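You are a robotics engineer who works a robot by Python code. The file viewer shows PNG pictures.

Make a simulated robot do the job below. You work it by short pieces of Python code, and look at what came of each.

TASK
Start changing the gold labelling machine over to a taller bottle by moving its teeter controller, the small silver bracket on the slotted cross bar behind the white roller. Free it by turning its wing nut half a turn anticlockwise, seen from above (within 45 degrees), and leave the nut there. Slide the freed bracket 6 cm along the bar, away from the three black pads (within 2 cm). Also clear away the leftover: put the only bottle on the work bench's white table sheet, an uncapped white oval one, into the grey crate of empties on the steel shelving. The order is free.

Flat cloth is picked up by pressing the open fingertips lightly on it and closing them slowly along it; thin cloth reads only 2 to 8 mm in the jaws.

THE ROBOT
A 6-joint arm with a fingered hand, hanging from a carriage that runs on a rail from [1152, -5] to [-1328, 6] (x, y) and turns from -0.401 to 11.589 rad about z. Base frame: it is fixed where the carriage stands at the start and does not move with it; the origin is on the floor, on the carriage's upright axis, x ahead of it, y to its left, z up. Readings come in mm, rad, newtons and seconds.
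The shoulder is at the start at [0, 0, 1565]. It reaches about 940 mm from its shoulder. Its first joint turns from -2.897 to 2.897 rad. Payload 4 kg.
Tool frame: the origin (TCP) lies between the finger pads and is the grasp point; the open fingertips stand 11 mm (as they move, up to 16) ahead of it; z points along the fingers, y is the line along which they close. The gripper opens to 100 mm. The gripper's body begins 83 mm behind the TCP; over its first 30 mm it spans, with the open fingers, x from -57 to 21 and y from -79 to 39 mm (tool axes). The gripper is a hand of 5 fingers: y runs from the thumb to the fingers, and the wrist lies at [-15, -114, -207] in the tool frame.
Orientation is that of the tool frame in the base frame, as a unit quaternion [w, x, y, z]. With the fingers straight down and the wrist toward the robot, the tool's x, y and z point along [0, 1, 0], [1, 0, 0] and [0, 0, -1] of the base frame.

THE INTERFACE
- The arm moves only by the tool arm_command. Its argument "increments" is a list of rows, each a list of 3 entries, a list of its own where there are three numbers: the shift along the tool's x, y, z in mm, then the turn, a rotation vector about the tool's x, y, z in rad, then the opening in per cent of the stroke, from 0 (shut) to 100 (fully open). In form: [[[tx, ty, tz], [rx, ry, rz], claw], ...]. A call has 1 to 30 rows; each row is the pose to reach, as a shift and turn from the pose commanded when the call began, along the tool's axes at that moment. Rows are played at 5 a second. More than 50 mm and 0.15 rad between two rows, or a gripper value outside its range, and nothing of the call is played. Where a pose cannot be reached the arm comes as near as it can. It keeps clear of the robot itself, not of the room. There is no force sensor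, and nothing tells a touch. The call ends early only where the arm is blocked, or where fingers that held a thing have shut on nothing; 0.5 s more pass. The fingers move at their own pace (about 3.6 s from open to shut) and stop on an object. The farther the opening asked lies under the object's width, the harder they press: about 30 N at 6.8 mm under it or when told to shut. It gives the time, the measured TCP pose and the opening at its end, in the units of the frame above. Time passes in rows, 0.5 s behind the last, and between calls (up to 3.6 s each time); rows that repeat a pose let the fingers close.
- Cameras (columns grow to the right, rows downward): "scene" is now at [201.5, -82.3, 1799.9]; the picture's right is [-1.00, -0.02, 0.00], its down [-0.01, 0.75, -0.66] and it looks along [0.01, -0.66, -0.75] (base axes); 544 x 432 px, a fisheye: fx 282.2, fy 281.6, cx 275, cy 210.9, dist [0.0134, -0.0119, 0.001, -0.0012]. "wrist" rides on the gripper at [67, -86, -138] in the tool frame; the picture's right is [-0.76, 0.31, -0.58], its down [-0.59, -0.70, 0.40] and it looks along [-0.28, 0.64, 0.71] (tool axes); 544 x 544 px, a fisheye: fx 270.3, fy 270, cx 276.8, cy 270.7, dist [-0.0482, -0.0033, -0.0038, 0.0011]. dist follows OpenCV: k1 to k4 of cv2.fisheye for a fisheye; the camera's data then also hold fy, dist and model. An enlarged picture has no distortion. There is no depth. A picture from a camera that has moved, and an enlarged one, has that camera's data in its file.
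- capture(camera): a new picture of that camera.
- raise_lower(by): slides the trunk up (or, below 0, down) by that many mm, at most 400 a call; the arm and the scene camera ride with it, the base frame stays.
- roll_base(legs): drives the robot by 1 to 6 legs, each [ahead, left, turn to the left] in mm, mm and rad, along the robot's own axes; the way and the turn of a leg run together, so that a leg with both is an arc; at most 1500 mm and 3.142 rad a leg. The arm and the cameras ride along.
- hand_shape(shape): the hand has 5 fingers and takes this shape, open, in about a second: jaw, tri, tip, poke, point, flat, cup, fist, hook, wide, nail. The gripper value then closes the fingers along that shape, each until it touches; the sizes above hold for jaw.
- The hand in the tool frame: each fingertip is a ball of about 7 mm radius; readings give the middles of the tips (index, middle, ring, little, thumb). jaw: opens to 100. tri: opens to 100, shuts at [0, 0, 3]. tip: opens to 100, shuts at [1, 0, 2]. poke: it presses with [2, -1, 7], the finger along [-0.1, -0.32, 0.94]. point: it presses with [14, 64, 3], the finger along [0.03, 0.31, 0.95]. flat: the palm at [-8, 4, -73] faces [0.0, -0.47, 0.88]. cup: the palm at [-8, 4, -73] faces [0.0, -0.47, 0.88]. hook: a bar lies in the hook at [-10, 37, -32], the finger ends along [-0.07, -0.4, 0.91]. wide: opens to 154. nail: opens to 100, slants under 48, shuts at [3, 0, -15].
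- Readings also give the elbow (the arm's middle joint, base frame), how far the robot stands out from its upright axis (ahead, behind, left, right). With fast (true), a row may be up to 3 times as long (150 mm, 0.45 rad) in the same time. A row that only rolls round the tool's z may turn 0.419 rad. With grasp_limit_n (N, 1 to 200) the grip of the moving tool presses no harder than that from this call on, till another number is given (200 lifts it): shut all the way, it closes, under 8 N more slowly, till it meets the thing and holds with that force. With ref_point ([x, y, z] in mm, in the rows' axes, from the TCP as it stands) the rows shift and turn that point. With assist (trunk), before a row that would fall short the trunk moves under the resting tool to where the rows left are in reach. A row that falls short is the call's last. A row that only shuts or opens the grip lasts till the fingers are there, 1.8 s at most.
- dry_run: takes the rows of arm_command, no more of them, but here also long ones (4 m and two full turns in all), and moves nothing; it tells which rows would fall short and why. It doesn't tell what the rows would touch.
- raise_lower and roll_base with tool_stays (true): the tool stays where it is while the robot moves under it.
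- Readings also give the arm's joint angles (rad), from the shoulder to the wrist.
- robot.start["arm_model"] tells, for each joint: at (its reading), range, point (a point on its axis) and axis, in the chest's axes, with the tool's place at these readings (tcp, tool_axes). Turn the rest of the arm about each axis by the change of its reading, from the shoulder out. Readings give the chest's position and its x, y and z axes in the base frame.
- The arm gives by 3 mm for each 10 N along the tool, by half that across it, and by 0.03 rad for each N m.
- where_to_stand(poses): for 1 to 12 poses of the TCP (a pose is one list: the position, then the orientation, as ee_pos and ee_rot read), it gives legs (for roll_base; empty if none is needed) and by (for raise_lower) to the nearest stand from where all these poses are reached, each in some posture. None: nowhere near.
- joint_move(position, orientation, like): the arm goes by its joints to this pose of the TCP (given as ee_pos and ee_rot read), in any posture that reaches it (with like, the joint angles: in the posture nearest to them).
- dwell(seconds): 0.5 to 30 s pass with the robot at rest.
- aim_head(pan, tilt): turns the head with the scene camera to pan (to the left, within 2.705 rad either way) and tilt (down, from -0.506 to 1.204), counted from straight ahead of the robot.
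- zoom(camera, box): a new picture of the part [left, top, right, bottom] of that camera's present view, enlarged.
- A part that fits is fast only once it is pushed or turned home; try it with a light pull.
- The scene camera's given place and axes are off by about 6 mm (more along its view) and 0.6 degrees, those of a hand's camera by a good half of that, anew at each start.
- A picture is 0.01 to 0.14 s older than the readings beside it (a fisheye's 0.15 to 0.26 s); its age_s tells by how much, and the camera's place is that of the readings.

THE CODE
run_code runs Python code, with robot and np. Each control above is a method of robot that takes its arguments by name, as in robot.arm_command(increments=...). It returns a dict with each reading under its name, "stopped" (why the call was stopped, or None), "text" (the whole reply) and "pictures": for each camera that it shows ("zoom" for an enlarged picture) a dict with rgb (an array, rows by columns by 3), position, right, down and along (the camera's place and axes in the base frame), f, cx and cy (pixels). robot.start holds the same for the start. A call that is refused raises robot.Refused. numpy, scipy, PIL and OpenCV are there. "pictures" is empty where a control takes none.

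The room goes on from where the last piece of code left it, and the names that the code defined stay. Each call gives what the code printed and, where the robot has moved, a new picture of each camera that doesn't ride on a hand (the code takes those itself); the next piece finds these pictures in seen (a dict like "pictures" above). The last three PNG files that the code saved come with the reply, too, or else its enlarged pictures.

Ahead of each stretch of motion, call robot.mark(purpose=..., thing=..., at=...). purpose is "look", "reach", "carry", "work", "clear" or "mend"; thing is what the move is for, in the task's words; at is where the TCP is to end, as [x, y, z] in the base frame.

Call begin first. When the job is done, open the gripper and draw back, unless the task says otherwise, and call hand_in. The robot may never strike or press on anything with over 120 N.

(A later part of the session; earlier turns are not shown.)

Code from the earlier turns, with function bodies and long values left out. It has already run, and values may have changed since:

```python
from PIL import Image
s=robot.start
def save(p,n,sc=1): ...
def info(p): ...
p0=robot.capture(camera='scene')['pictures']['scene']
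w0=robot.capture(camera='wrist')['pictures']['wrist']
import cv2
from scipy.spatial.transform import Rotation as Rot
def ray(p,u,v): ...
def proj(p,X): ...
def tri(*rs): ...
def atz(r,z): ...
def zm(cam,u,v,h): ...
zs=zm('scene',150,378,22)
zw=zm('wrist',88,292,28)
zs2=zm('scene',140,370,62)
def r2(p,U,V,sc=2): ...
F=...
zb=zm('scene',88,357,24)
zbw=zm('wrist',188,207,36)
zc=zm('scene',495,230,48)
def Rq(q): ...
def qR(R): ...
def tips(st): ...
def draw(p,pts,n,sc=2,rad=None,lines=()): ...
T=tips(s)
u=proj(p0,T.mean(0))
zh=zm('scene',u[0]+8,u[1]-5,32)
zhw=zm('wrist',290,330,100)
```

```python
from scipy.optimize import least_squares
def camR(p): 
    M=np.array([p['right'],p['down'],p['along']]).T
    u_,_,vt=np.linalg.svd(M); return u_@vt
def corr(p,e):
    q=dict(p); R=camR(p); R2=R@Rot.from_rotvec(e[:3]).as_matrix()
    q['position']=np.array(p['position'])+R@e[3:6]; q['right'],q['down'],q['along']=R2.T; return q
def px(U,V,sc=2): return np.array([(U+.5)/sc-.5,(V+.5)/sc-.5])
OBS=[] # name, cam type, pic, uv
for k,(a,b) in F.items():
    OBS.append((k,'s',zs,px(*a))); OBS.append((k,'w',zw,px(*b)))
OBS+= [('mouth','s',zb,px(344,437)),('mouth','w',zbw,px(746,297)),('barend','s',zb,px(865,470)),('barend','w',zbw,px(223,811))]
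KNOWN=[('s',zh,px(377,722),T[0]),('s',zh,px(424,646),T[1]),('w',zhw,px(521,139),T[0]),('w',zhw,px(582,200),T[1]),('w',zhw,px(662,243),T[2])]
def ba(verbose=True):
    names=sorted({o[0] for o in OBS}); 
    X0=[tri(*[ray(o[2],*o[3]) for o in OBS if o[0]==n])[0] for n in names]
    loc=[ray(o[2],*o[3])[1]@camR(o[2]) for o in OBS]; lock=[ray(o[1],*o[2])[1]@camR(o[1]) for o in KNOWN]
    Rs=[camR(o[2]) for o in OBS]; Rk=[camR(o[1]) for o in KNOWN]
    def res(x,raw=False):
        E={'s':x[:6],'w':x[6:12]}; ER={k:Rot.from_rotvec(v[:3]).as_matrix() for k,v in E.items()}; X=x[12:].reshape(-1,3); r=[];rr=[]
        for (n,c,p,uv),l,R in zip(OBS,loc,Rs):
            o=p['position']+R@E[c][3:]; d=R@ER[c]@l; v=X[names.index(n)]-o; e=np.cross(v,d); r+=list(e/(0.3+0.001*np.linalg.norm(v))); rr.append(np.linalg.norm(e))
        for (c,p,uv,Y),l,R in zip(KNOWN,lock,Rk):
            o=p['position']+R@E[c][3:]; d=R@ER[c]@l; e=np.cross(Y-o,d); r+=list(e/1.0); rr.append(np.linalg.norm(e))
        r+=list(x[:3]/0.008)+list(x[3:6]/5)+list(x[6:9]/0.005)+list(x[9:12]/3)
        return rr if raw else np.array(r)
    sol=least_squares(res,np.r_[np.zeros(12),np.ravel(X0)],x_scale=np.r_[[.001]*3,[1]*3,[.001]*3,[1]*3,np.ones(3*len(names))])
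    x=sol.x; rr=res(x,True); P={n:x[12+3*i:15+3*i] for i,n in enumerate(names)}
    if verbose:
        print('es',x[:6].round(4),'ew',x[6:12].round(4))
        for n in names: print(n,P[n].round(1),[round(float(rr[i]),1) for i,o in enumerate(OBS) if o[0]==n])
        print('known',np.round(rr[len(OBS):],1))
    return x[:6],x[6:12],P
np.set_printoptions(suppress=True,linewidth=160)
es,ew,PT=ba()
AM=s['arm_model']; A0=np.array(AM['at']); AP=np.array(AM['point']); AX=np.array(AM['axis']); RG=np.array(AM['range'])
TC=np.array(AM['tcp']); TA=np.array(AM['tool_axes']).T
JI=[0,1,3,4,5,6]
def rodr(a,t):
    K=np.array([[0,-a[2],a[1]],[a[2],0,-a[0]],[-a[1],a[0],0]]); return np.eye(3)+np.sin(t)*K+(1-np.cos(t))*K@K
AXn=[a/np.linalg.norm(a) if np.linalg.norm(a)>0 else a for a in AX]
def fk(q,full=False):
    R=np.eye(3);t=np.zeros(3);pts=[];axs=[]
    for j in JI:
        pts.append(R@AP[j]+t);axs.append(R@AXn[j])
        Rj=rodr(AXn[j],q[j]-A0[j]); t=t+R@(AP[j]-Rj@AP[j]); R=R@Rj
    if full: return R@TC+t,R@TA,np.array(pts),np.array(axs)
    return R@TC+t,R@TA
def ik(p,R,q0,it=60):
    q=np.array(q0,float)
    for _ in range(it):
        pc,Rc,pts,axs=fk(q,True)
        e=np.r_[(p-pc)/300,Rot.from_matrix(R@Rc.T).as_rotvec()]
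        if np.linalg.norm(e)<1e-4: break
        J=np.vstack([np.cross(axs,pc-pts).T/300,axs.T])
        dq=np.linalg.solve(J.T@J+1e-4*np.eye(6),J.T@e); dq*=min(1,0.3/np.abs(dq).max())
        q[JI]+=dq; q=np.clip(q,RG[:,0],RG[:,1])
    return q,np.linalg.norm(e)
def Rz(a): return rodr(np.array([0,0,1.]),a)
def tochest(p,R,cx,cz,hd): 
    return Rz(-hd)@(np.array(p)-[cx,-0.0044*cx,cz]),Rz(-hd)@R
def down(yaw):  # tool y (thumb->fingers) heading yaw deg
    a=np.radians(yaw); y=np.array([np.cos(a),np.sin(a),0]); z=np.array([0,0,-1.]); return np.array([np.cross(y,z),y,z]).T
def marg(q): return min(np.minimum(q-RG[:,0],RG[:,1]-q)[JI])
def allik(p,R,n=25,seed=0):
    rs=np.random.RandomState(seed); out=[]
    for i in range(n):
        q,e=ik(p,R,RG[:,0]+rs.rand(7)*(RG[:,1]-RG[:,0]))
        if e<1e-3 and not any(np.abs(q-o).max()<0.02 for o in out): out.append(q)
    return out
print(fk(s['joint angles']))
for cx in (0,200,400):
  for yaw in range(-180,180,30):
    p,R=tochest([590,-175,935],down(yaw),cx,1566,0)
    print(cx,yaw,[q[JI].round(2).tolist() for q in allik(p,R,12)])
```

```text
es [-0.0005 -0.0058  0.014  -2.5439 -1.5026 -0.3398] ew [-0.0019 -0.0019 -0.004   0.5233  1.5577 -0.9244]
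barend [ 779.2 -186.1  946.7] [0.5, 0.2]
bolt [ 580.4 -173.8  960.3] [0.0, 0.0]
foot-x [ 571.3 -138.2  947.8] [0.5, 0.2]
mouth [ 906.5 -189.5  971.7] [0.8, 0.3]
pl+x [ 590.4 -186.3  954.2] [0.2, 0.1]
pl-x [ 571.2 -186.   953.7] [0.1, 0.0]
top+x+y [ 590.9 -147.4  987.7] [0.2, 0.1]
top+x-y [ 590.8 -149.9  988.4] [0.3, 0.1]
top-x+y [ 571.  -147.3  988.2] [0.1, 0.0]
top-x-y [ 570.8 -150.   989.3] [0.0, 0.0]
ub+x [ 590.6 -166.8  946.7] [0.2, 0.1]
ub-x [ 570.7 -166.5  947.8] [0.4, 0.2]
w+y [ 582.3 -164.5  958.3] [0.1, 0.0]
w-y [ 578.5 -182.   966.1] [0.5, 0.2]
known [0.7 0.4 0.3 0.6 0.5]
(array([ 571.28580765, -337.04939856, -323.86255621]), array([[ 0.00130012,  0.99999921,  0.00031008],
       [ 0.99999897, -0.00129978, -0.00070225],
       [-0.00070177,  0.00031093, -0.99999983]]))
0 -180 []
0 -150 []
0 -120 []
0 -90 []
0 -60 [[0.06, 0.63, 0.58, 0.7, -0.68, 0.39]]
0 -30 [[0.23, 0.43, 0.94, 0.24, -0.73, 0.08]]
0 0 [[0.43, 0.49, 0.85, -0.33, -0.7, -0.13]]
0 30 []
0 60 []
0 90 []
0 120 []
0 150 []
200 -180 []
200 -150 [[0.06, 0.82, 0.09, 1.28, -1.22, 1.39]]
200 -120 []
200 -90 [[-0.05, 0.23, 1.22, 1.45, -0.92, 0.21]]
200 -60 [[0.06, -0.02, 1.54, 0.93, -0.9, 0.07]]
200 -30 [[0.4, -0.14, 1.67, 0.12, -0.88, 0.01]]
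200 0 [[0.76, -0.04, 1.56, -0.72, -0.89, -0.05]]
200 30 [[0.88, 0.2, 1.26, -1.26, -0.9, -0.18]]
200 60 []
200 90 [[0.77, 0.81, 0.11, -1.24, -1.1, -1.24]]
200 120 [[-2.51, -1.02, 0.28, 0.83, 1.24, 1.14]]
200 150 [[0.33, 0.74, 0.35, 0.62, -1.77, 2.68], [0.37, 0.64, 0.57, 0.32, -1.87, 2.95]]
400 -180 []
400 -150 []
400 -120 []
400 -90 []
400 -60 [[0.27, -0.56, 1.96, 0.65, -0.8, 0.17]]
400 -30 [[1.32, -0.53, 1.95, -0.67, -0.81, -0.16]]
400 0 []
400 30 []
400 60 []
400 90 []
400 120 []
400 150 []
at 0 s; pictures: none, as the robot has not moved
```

```python
zsh0=zm('scene',470,240,74); save(zsh0,'a.png',2)
zsh1=zm('scene',490,130,54)
zw2=zm('wrist',95,310,70); save(zw2,'b.png',2)
zw3=zm('wrist',90,298,14); save(zw3,'c.png',2)
def Rx(a): return rodr(np.array([1.,0,0]),np.radians(a))
def Ry(a): return rodr(np.array([0,1.,0]),np.radians(a))
FD=np.array([0.03,0.31,0.95]); FD/=np.linalg.norm(FD); FT=np.array([14,64,3])-7*FD
for ty in (18,25):
  Rp=Rx(-10)@Ry(ty)@down(0); print('finger dir',(Rp@FD).round(2))
  for cx in (0,100,150,200):
    out=[]
    for tip in ([580,-185,1060],[580,-185,960],[640,-165,965]):
        p,R=tochest(np.array(tip)-Rp@FT,Rp,cx,1566,0); q,e=ik(p,R,s['joint angles']); out.append((q[JI].round(2).tolist(),round(e,3)))
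    print(cx,out)
```

```text
finger dir [ 0.   -0.14 -0.99]
0 [([0.41, 0.4, 1.51, -0.29, -1.55, -0.15], np.float64(0.045)), ([0.32, 0.39, 1.2, 0.16, -1.22, -0.51], np.float64(0.0)), ([0.25, 0.57, 0.93, 0.19, -1.13, -0.46], np.float64(0.0))]
100 [([0.66, 0.55, 1.46, -1.47, -1.47, 1.66], np.float64(0.941)), ([0.41, 0.12, 1.58, 0.09, -1.33, -0.53], np.float64(0.0)), ([0.29, 0.26, 1.41, 0.24, -1.3, -0.57], np.float64(0.0))]
150 [([0.92, 0.52, 1.74, -1.47, -1.19, 1.81], np.float64(1.458)), ([0.49, -0.0, 1.73, -0.04, -1.35, -0.48], np.float64(0.0)), ([0.33, 0.13, 1.59, 0.23, -1.34, -0.59], np.float64(0.0))]
200 [([1.53, 0.44, 2.57, -1.47, -0.22, 1.63], np.float64(1.956)), ([0.61, -0.11, 1.85, -0.25, -1.36, -0.39], np.float64(0.0)), ([0.39, 0.0, 1.74, 0.14, -1.37, -0.56], np.float64(0.0))]
finger dir [-0.12 -0.14 -0.98]
0 [([0.44, 0.54, 1.33, -0.81, -1.64, 0.34], np.float64(0.034)), ([0.26, 0.5, 1.06, 0.42, -1.29, -0.7], np.float64(0.0)), ([0.22, 0.71, 0.72, 0.31, -1.17, -0.54], np.float64(0.0))]
100 [([0.62, 0.76, 1.04, -1.47, -1.61, 2.08], np.float64(1.315)), ([0.27, 0.25, 1.46, 0.76, -1.41, -1.06], np.float64(0.0)), ([0.21, 0.38, 1.27, 0.67, -1.37, -0.9], np.float64(0.0))]
150 [([0.93, 0.7, 1.49, -1.47, -1.21, 2.05], np.float64(1.785)), ([0.27, 0.15, 1.6, 0.98, -1.44, -1.28], np.float64(0.0)), ([0.56, 0.21, 1.56, -0.86, -1.54, 0.29], np.float64(0.147))]
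200 [([1.54, 0.65, 2.57, -1.47, 0.06, 1.79], np.float64(2.147)), ([0.76, 0.09, 1.73, -1.36, -1.54, 0.59], np.float64(0.054)), ([0.59, 0.13, 1.68, -0.93, -1.57, 0.32], np.float64(0.085))]
at 0 s; pictures: a.png, b.png, c.png
```

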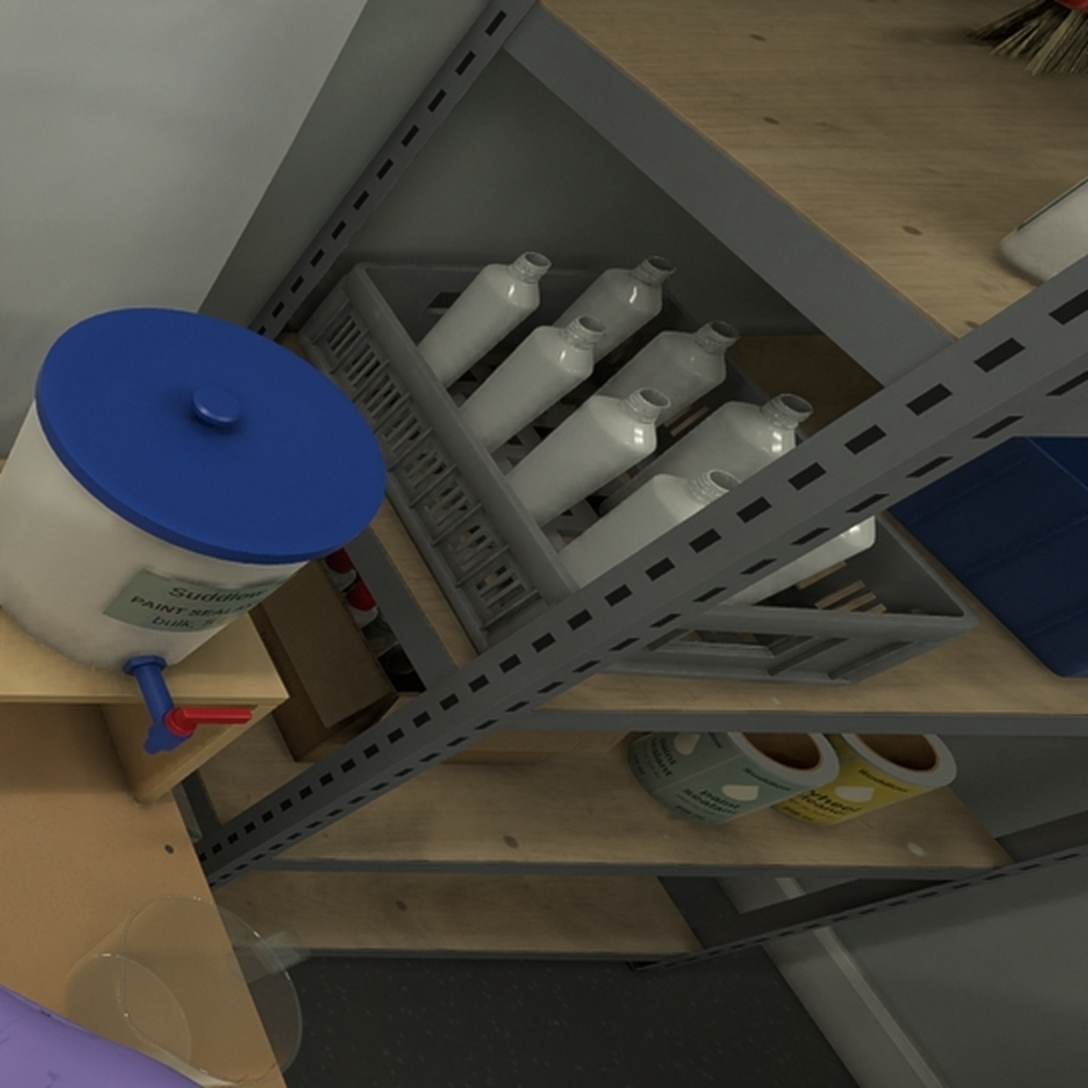

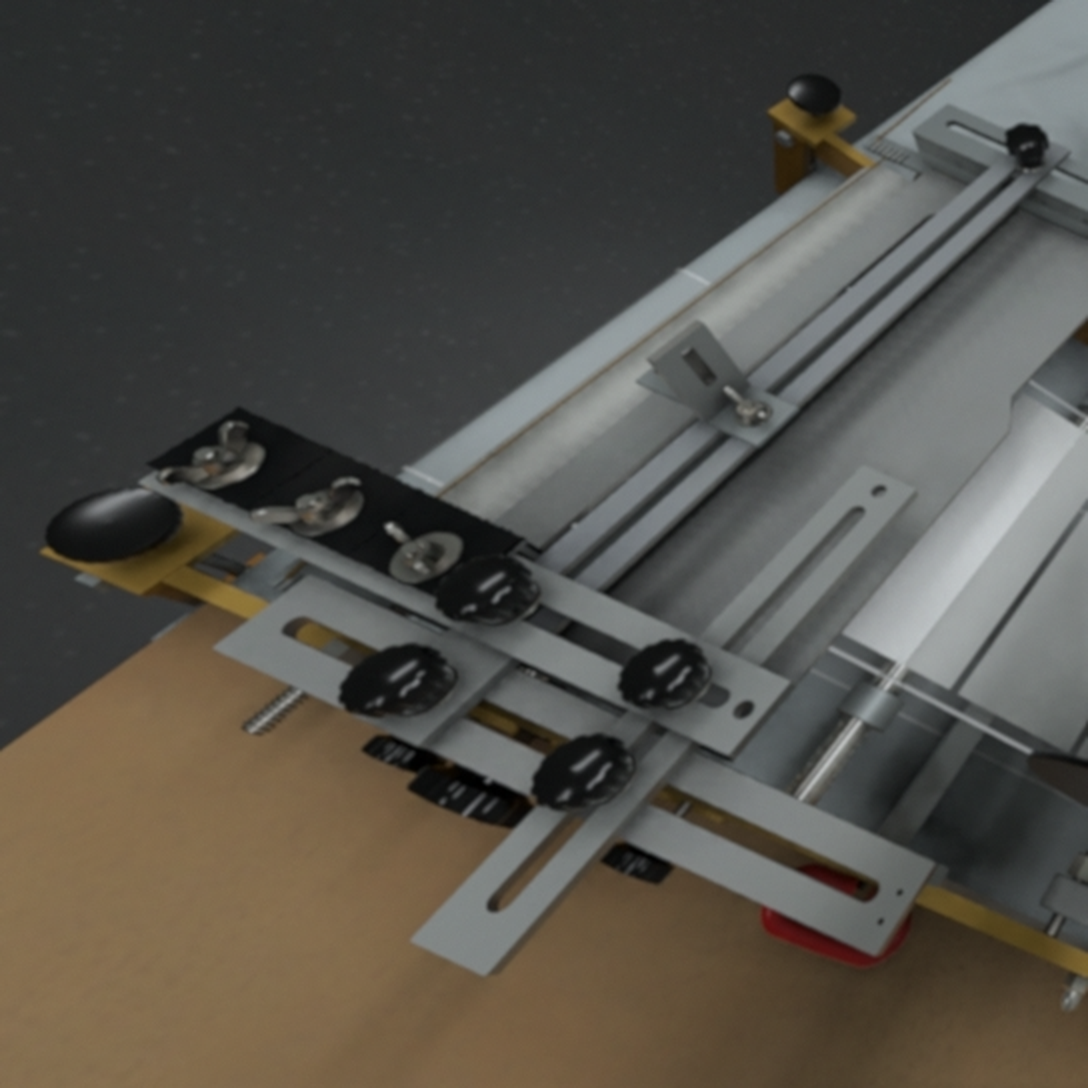

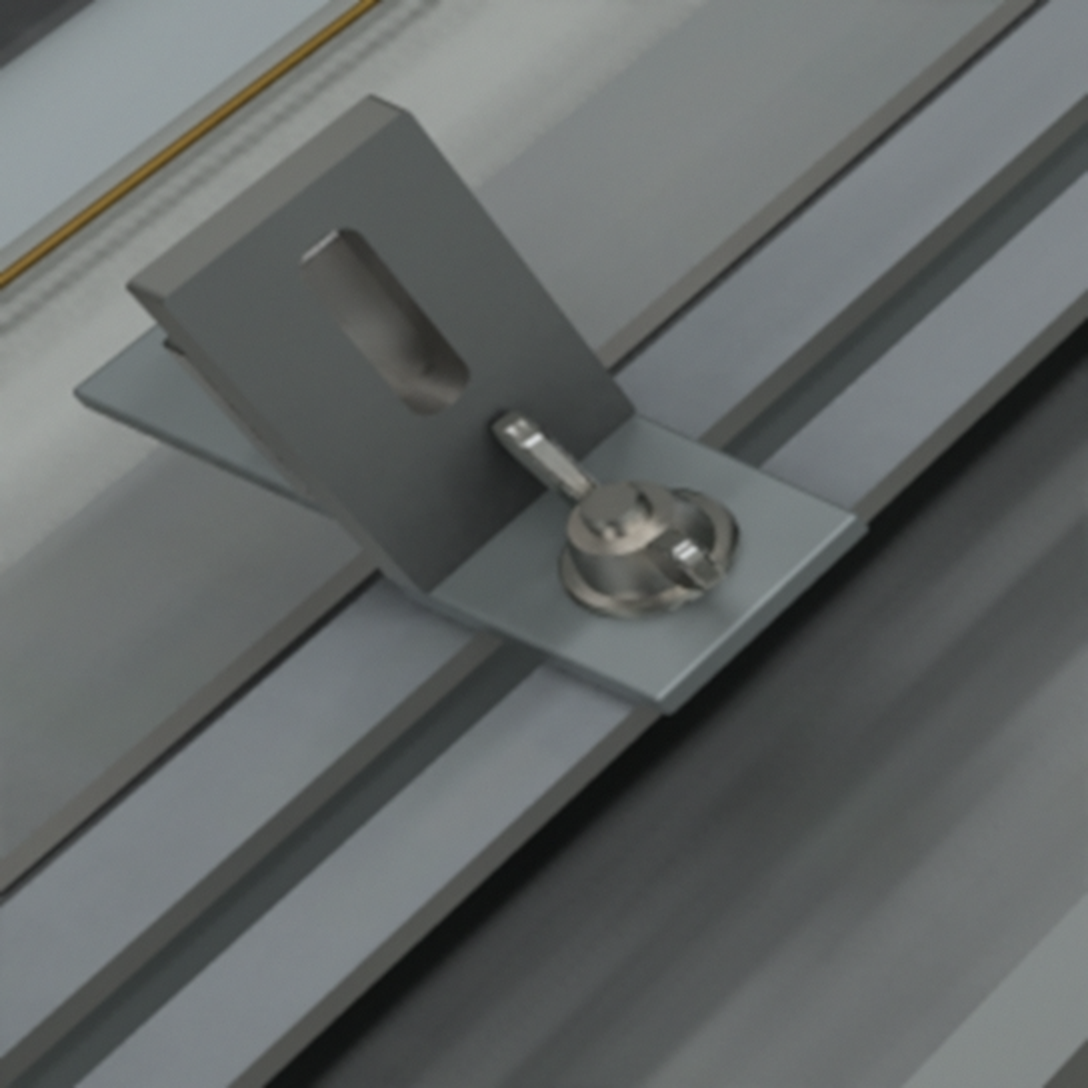

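```python
robot.mark(purpose='reach',thing='wing nut of the teeter controller',at=[520,-190,1040])
st=robot.hand_shape(shape='point')
def show(st): print({k:st.get(k) for k in ('stopped','time','ee_pos','ee_rot','finger_gap','fingertips','joint angles','robot x, y, heading','chest position')})
show(st)
T1=tips(st)
w=robot.capture(camera='wrist')['pictures']['wrist']; draw(w,T1,'a.png',rad=7)
zhw1=zm('wrist',310,290,70); draw(zhw1,T1,'b.png',rad=7)
zh1=zm('scene',118,275,30); draw(corr(zh1,es),T1,'c.png',rad=7)
```

```text
{'stopped': None, 'time': 1.6, 'ee_pos': [570.8, -336.9, 1242.0], 'ee_rot': [-0.001, 0.707, 0.707, 0.0], 'finger_gap': 0.0, 'fingertips': [[14.6, 65.4, -5.0], [-11.0, -17.7, -38.3], [-23.4, -20.3, -43.0], [-34.6, -17.6, -45.1], [18.7, 33.1, -25.8]], 'joint angles': [0.791, 0.93, 0.0, 1.07, -1.45, -1.126, 0.759], 'robot x, y, heading': [-4.8, -0.6, -0.001], 'chest position': [0.5, 0.1, 1565.9]}
at 2 s; pictures: scene, a.png, b.png, c.png
```

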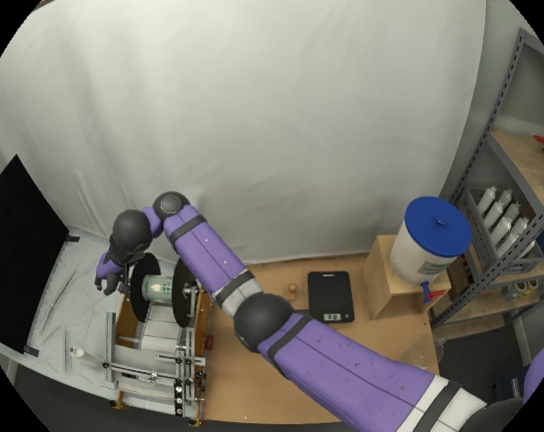

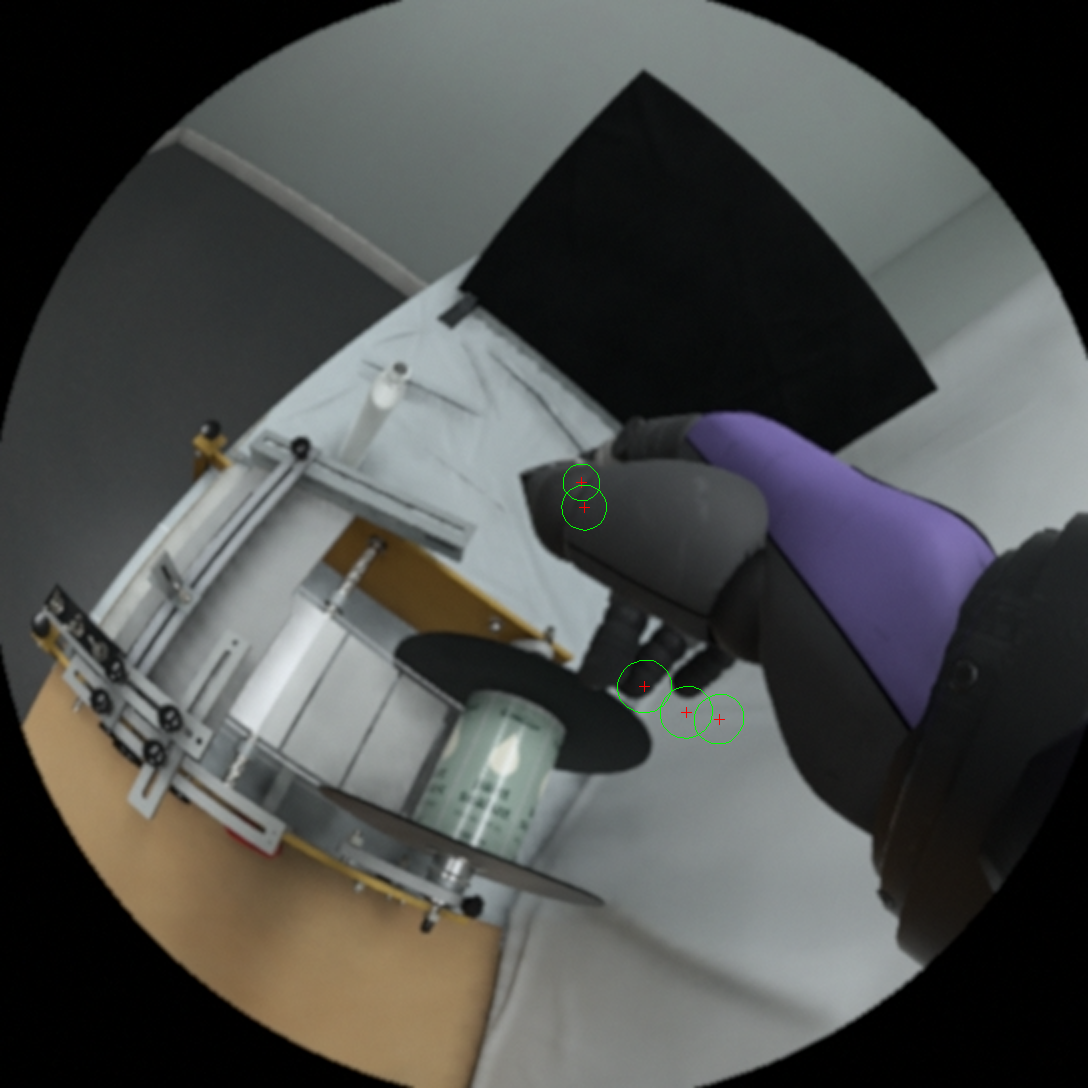

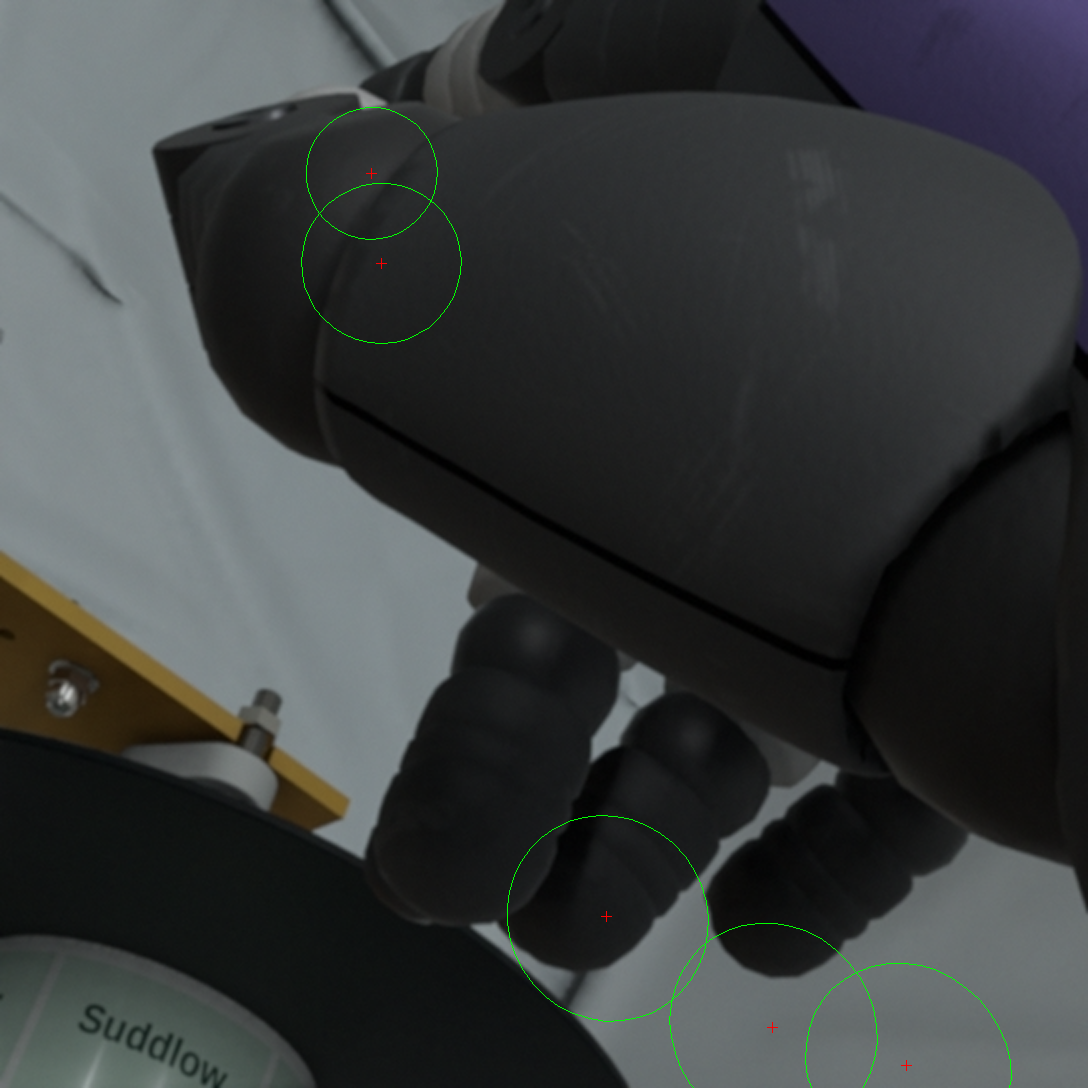

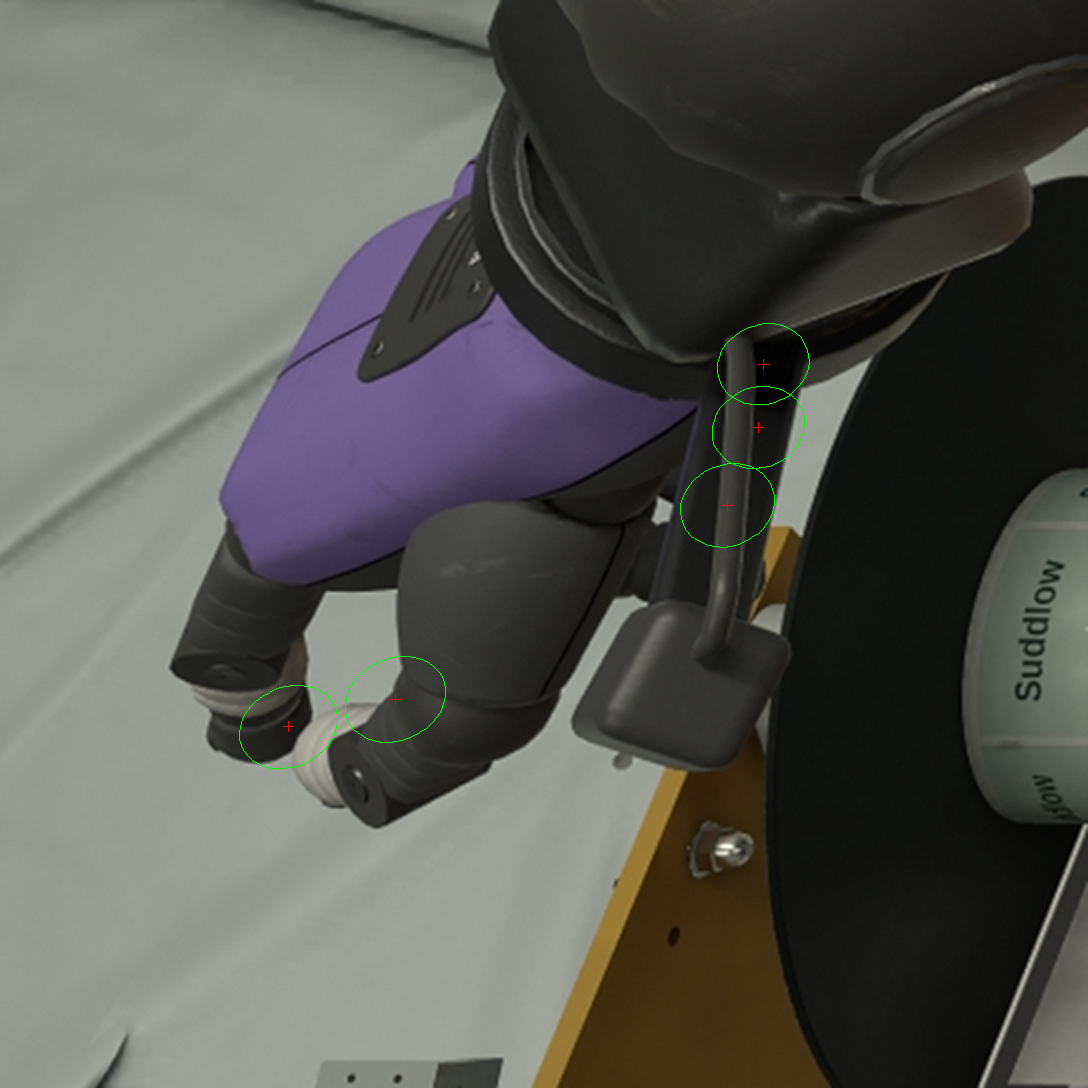

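```python
st=robot.capture(camera='wrist'); show(st); print(st.keys())
w=st['pictures']['wrist']
if st.get('fingertips'): T1=tips(st)
zhw1=zm('wrist',310,290,70); draw(zhw1,T1,'b.png',rad=7)
zh1=zm('scene',118,275,30); draw(corr(zh1,es),T1,'c.png',rad=7)
```

```text
{'stopped': None, 'time': None, 'ee_pos': None, 'ee_rot': None, 'finger_gap': None, 'fingertips': None, 'joint angles': None, 'robot x, y, heading': None, 'chest position': None}
dict_keys(['stopped', 'text', 'taken', 'pictures'])
at 2 s; pictures: b.png, c.png
```

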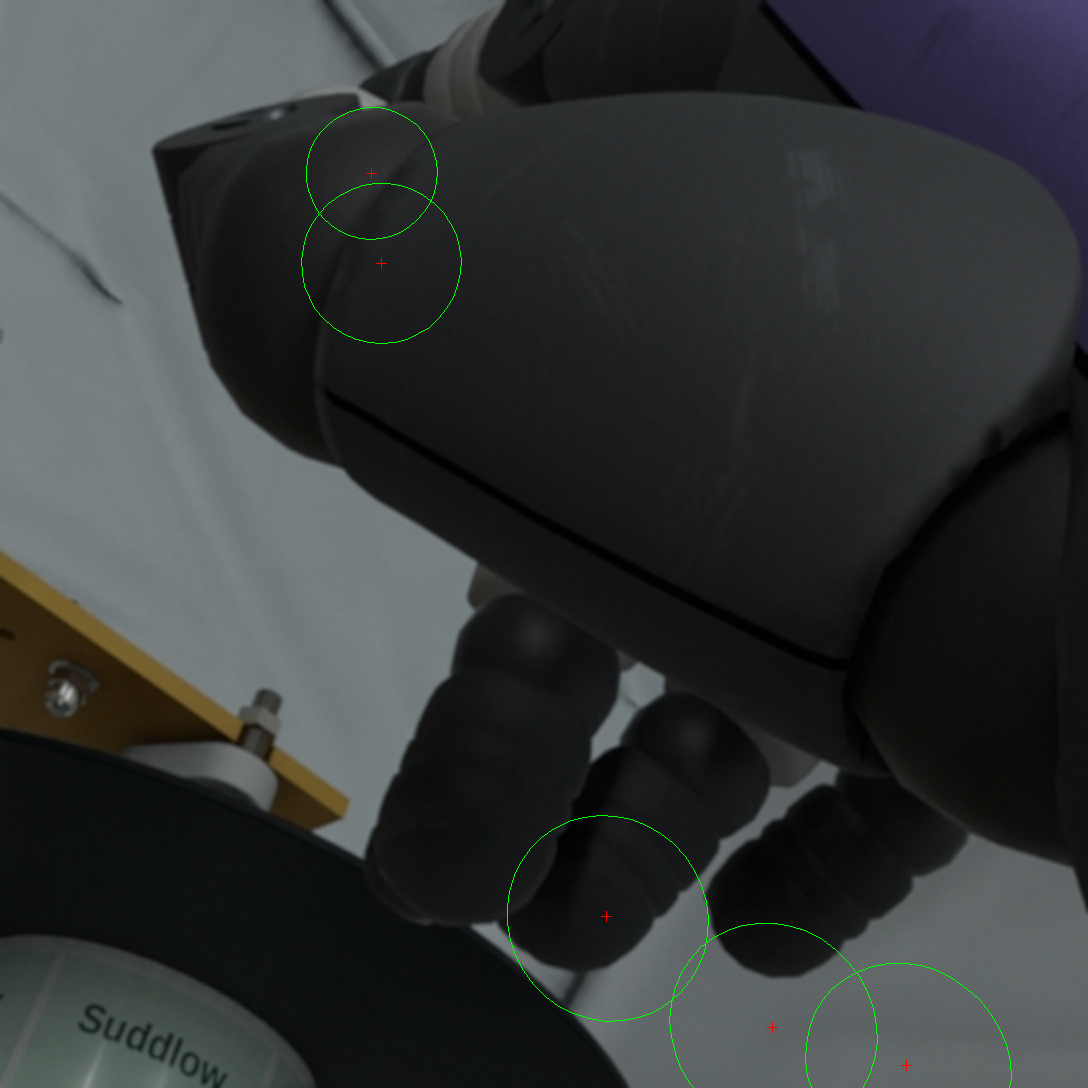

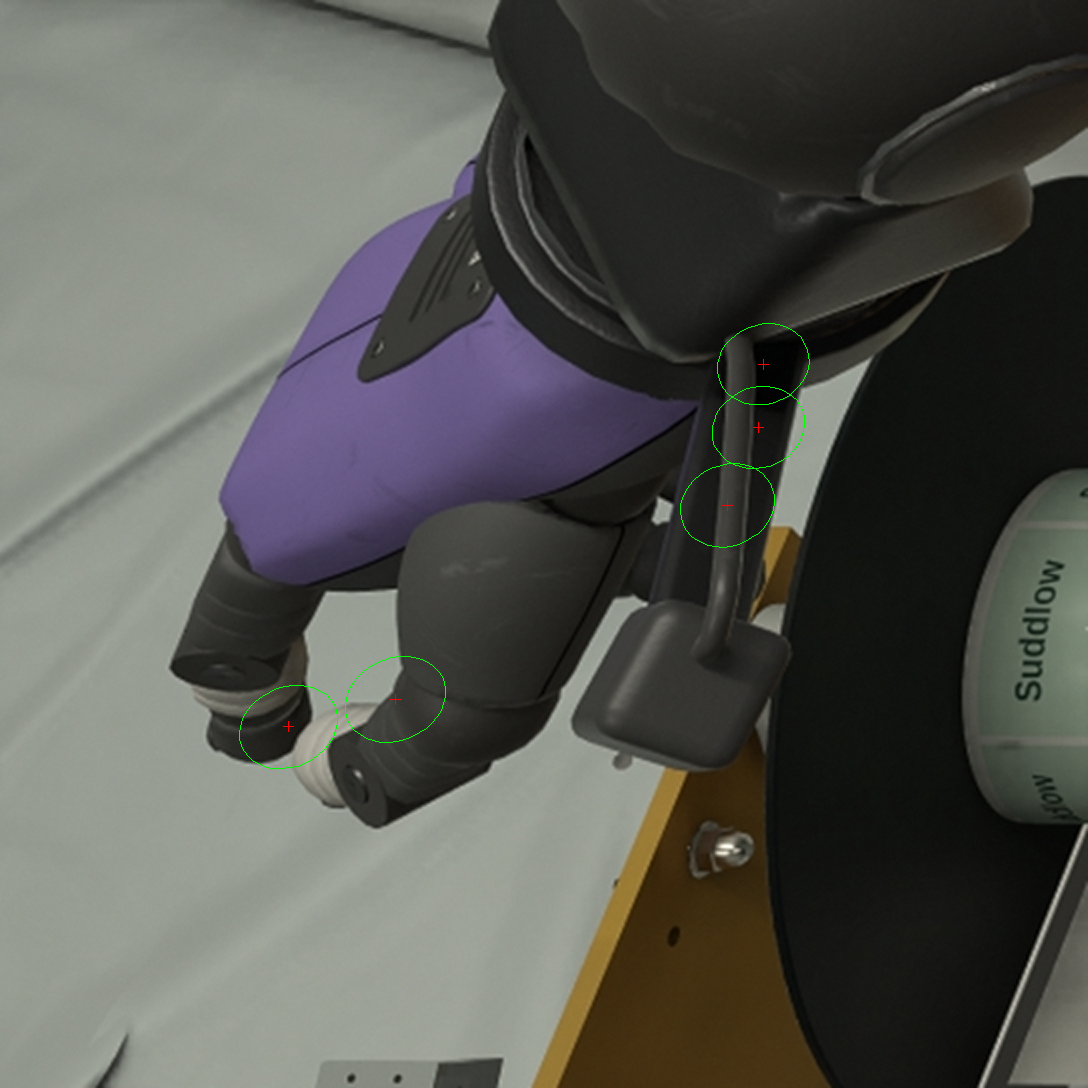

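```python
FT=np.array([14.6,65.4,-5.0])
def Rzd(a): return Rz(np.radians(a))
def sv(q):
    pc,Rc,pts,axs=fk(q,True); J=np.vstack([np.cross(axs,pc-pts).T/300,axs.T]); return np.linalg.svd(J)[1][-1]
for cx,cz in ((0,1566),(0,1640),(100,1566),(150,1640)):
 for yaw,ty,tx in ((0,12,-5),(20,12,-5),(30,12,-5),(20,18,-5),(20,12,-15),(20,5,-5)):
    Rp=Rx(tx)@Rzd(yaw)@Ry(ty)@down(0)
    out=[]
    for tip in ([580,-175,1050],[580,-185,960],[640,-165,965]):
        p,R=tochest(np.array(tip)-Rp@FT,Rp,cx,cz,0); q,e=ik(p,R,s['joint angles']); out.append((q[JI].round(2).tolist(),round(float(sv(q)),2)) if e<1e-3 else None)
    print(cx,cz,(yaw,ty,tx),out)
```

```text
0 1566 (0, 12, -5) [([0.5, 0.39, 1.47, -0.77, -1.38, 0.27], 0.1), ([0.45, 0.34, 1.24, -0.28, -1.14, -0.2], 0.23), ([0.35, 0.5, 1.01, -0.15, -1.07, -0.22], 0.29)]
0 1566 (20, 12, -5) [([0.6, 0.57, 1.2, -1.19, -1.27, 0.26], 0.21), ([0.56, 0.5, 1.01, -0.64, -1.11, -0.3], 0.29), ([0.45, 0.66, 0.74, -0.45, -1.01, -0.39], 0.23)]
0 1566 (30, 12, -5) [([0.61, 0.66, 1.04, -1.25, -1.23, 0.11], 0.25), ([0.59, 0.6, 0.84, -0.72, -1.08, -0.43], 0.26), ([0.48, 0.81, 0.46, -0.5, -0.93, -0.57], 0.12)]
0 1566 (20, 18, -5) [([0.56, 0.63, 1.12, -1.21, -1.37, 0.31], 0.17), ([0.51, 0.54, 0.98, -0.52, -1.21, -0.36], 0.23), ([0.41, 0.73, 0.66, -0.32, -1.09, -0.46], 0.19)]
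0 1566 (20, 12, -15) [([0.48, 0.43, 1.43, -0.67, -1.41, -0.19], 0.08), ([0.43, 0.39, 1.2, -0.2, -1.17, -0.63], 0.22), ([0.33, 0.56, 0.94, -0.09, -1.08, -0.65], 0.28)]
0 1566 (20, 5, -5) [([0.64, 0.5, 1.26, -1.15, -1.14, 0.18], 0.27), ([0.62, 0.46, 1.02, -0.72, -0.97, -0.29], 0.34), ([0.51, 0.61, 0.78, -0.56, -0.89, -0.35], 0.24)]
0 1640 (0, 12, -5) [([0.44, 0.33, 1.31, -0.3, -1.19, -0.16], 0.2), ([0.44, 0.4, 0.93, -0.17, -0.89, -0.3], 0.32), ([0.34, 0.62, 0.57, -0.09, -0.74, -0.29], 0.16)]
0 1640 (20, 12, -5) [([0.55, 0.48, 1.08, -0.71, -1.15, -0.21], 0.27), ([0.53, 0.57, 0.64, -0.4, -0.85, -0.55], 0.19), None]
0 1640 (30, 12, -5) [([0.58, 0.58, 0.92, -0.81, -1.13, -0.33], 0.28), None, None]
0 1640 (20, 18, -5) [([0.5, 0.53, 1.05, -0.61, -1.26, -0.26], 0.2), ([0.48, 0.62, 0.59, -0.28, -0.93, -0.59], 0.16), None]
0 1640 (20, 12, -15) [([0.41, 0.38, 1.27, -0.21, -1.22, -0.6], 0.18), ([0.42, 0.45, 0.87, -0.12, -0.91, -0.71], 0.29), ([0.33, 0.72, 0.4, -0.05, -0.7, -0.69], 0.08)]
0 1640 (20, 5, -5) [([0.61, 0.44, 1.1, -0.78, -1.01, -0.21], 0.34), ([0.59, 0.55, 0.62, -0.5, -0.71, -0.54], 0.18), None]
100 1566 (0, 12, -5) [None, ([0.61, 0.1, 1.57, -0.54, -1.22, -0.08], 0.17), ([0.46, 0.21, 1.44, -0.34, -1.21, -0.14], 0.18)]
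100 1566 (20, 12, -5) [None, ([0.73, 0.28, 1.36, -1.02, -1.19, -0.07], 0.22), ([0.59, 0.37, 1.23, -0.81, -1.18, -0.15], 0.24)]
100 1566 (30, 12, -5) [None, ([0.75, 0.37, 1.22, -1.14, -1.18, -0.14], 0.25), ([0.62, 0.46, 1.09, -0.93, -1.16, -0.24], 0.27)]
100 1566 (20, 18, -5) [None, ([0.68, 0.32, 1.34, -0.99, -1.31, -0.04], 0.16), ([0.54, 0.41, 1.21, -0.73, -1.3, -0.17], 0.18)]
100 1566 (20, 12, -15) [None, ([0.58, 0.14, 1.55, -0.47, -1.26, -0.5], 0.14), ([0.43, 0.26, 1.41, -0.25, -1.24, -0.58], 0.16)]
100 1566 (20, 5, -5) [None, ([0.79, 0.24, 1.35, -1.04, -1.05, -0.12], 0.29), ([0.65, 0.33, 1.24, -0.86, -1.03, -0.17], 0.31)]
150 1640 (0, 12, -5) [([0.72, 0.0, 1.75, -0.83, -1.27, 0.11], 0.12), ([0.66, -0.0, 1.46, -0.39, -1.03, -0.3], 0.27), ([0.5, 0.11, 1.35, -0.26, -1.02, -0.27], 0.29)]
150 1640 (20, 12, -5) [([0.82, 0.2, 1.53, -1.36, -1.22, 0.2], 0.18), ([0.78, 0.14, 1.29, -0.74, -1.07, -0.43], 0.29), ([0.63, 0.24, 1.18, -0.6, -1.04, -0.41], 0.31)]
150 1640 (30, 12, -5) [None, ([0.8, 0.23, 1.18, -0.86, -1.08, -0.51], 0.3), ([0.66, 0.33, 1.05, -0.72, -1.05, -0.51], 0.33)]
150 1640 (20, 18, -5) [None, ([0.7, 0.16, 1.31, -0.62, -1.19, -0.45], 0.23), ([0.56, 0.27, 1.18, -0.48, -1.16, -0.45], 0.26)]
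150 1640 (20, 12, -15) [([0.68, 0.05, 1.73, -0.79, -1.32, -0.28], 0.1), ([0.62, 0.03, 1.45, -0.33, -1.07, -0.7], 0.25), ([0.47, 0.15, 1.33, -0.2, -1.06, -0.68], 0.27)]
150 1640 (20, 5, -5) [([0.89, 0.15, 1.54, -1.3, -1.08, 0.06], 0.25), ([0.86, 0.13, 1.25, -0.84, -0.93, -0.44], 0.36), ([0.7, 0.22, 1.15, -0.7, -0.9, -0.41], 0.38)]
at 2 s; pictures: none, as the robot has not moved
```

```python
from scipy.spatial.transform import Slerp
print('discs',tri(r2(corr(p0,es),372,652),r2(corr(w0,ew),325,790)),tri(r2(corr(p0,es),283,643),r2(corr(w0,ew),395,652)))
CMD={'p':np.array([570.85,-336.9,1242.0]),'R':Rq(s['ee_rot'])}
def rows_of(poses):
    return [[(CMD['R'].T@(np.array(p)-CMD['p'])).round(3).tolist(),Rot.from_matrix(CMD['R'].T@R).as_rotvec().round(5).tolist(),float(g)] for p,R,g in poses]
def play(poses,**kw):
    global st
    st=robot.arm_command(increments=rows_of(poses),**kw)
    CMD['p']=np.array(poses[-1][0],float); CMD['R']=poses[-1][1]
    show(st); print('err',(np.array(st['ee_pos'])-CMD['p']).round(1),np.degrees(Rot.from_matrix(Rq(st['ee_rot'])@CMD['R'].T).as_rotvec()).round(2))
    if st['stopped']: print(st['text'])
    return st
def bez(pts,R1,g,n,R0=None,g0=None):
    R0=CMD['R'] if R0 is None else R0
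    sl=Slerp([0,1],Rot.from_matrix([R0,R1])); out=[]
    for i in range(1,n+1):
        u=i/n; t=0.5*u+0.5*(3*u*u-2*u**3); P=[np.array(x,float) for x in pts]
        while len(P)>1: P=[a+(b-a)*t for a,b in zip(P,P[1:])]
        out.append((P[0],sl(t).as_matrix(),g if g0 is None else g0+(g-g0)*t))
    return out
Rp=Rx(-5)@Rzd(20)@Ry(12)@down(0)
pe=np.array([572,-182,1050])-Rp@FT
path=bez([CMD['p'],[525,-225,1180],pe],Rp,100,10)
d=robot.dry_run(increments=rows_of(path)); print(d['text'])
q=np.array(s['joint angles'])
for p,R,g in path:
    q,e=ik(*tochest(p,R,0,1566,0),q); print(q[JI].round(2),round(e,4))
```

```text
discs (array([ 522.3, -363.1,  896. ]), [3.1, 3.1]) (array([ 648.8, -342. ,  972.5]), [2.7, 2.7])
would fall short: row 1, 2, 3, 4, 5, 6, 7 (row 1: joint 4 at its end (1 is at the shoulder); short by 9.0 mm and 0.017 rad; another posture of the arm reaches the last pose; with assist the robot looks for a place from which the rows are in reach)
fingertips at the last pose, as now bent (base frame): [[573.0, -182.0, 1048.0], [511.0, -226.0, 1102.0], [514.0, -238.0, 1109.0], [522.0, -248.0, 1111.0], [546.0, -185.0, 1076.0]]
[ 0.78  0.91  1.11 -1.47 -1.14  0.8 ] 0.0477
[ 0.76  0.87  1.15 -1.47 -1.15  0.85] 0.1188
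[ 0.74  0.83  1.2  -1.47 -1.17  0.88] 0.1812
[ 0.72  0.79  1.23 -1.47 -1.18  0.88] 0.2172
[ 0.7   0.75  1.25 -1.47 -1.2   0.85] 0.2139
[ 0.68  0.7   1.26 -1.47 -1.22  0.78] 0.1658
[ 0.66  0.66  1.25 -1.47 -1.24  0.66] 0.0779
[ 0.64  0.62  1.24 -1.43 -1.26  0.53] 0.0
[ 0.63  0.59  1.22 -1.33 -1.26  0.39] 0.0
[ 0.62  0.57  1.2  -1.23 -1.27  0.28] 0.0
at 2 s; pictures: scene
```

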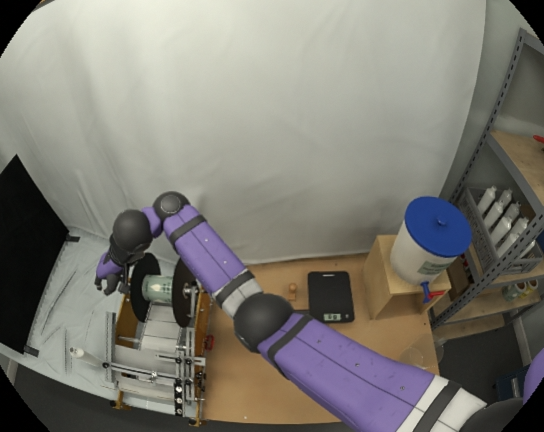

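```python
def fromchest(p,R,cx,cz,hd): return Rz(hd)@p+np.array([cx,-0.0044*cx,cz]),Rz(hd)@R
def jpath(q0,p1,R1,g,n,stand,g0=None):
    q0,e0=ik(*tochest(CMD['p'],CMD['R'],*stand),q0); q1,e=ik(*tochest(p1,R1,*stand),q0); assert e<1e-3,e
    out=[]
    for i in range(1,n+1):
        u=i/n; t=0.5*u+0.5*(3*u*u-2*u**3); p,R=fromchest(*fk(q0+(q1-q0)*t),*stand); out.append((p,Rot.from_matrix(R).as_matrix(),g if g0 is None else g0+(g-g0)*t))
    out[-1]=(np.array(p1,float),R1,g); return out
path=jpath(s['joint angles'],pe,Rp,100,8,(0,1566,0))
print(np.array([p for p,_,_ in path]).round())
d=robot.dry_run(increments=rows_of(path)); print(d['text'])
if 'would fall short: row' not in d['text']:
    robot.mark(purpose='reach',thing='wing nut of the teeter controller',at=pe.tolist())
    play(path)
    T1=tips(st)
    w1=robot.capture(camera='wrist')['pictures']['wrist']; draw(w1,T1,'a.png',rad=7)
    u=proj(w1,[580,-165,960]); zw4=zm('wrist',u[0],u[1],45); draw(corr(zw4,ew),list(PT.values()),'b.png')
    u=proj(p0,[565,-180,1010]); zs3=zm('scene',u[0],u[1],30); draw(corr(zs3,es),T1,'c.png',rad=7)
```

```text
[[ 569. -328. 1226.]
 [ 567. -314. 1203.]
 [ 561. -297. 1176.]
 [ 554. -279. 1148.]
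 [ 544. -260. 1120.]
 [ 534. -242. 1096.]
 [ 524. -227. 1076.]
 [ 516. -217. 1062.]]
every row is in reach
fingertips at the last pose, as now bent (base frame): [[573.0, -182.0, 1048.0], [511.0, -226.0, 1102.0], [514.0, -238.0, 1109.0], [522.0, -248.0, 1111.0], [546.0, -185.0, 1076.0]]
{'stopped': None, 'time': 3.7, 'ee_pos': [517.1, -215.8, 1061.8], 'ee_rot': [-0.033, 0.573, 0.81, -0.12], 'finger_gap': 92.9, 'fingertips': [[13.9, 62.0, -4.8], [-9.8, -18.9, -45.3], [-22.8, -21.8, -51.3], [-34.1, -18.4, -54.3], [17.8, 29.8, -23.3]], 'joint angles': [0.618, 0.562, 0.0, 1.21, -1.223, -1.264, 0.267], 'robot x, y, heading': [-4.8, -0.6, -0.001], 'chest position': [0.5, 0.1, 1565.9]}
err [ 1.2  1.3 -0. ] [-0.04 -0.26 -0.03]
at 4 s; pictures: scene, a.png, b.png, c.png
```

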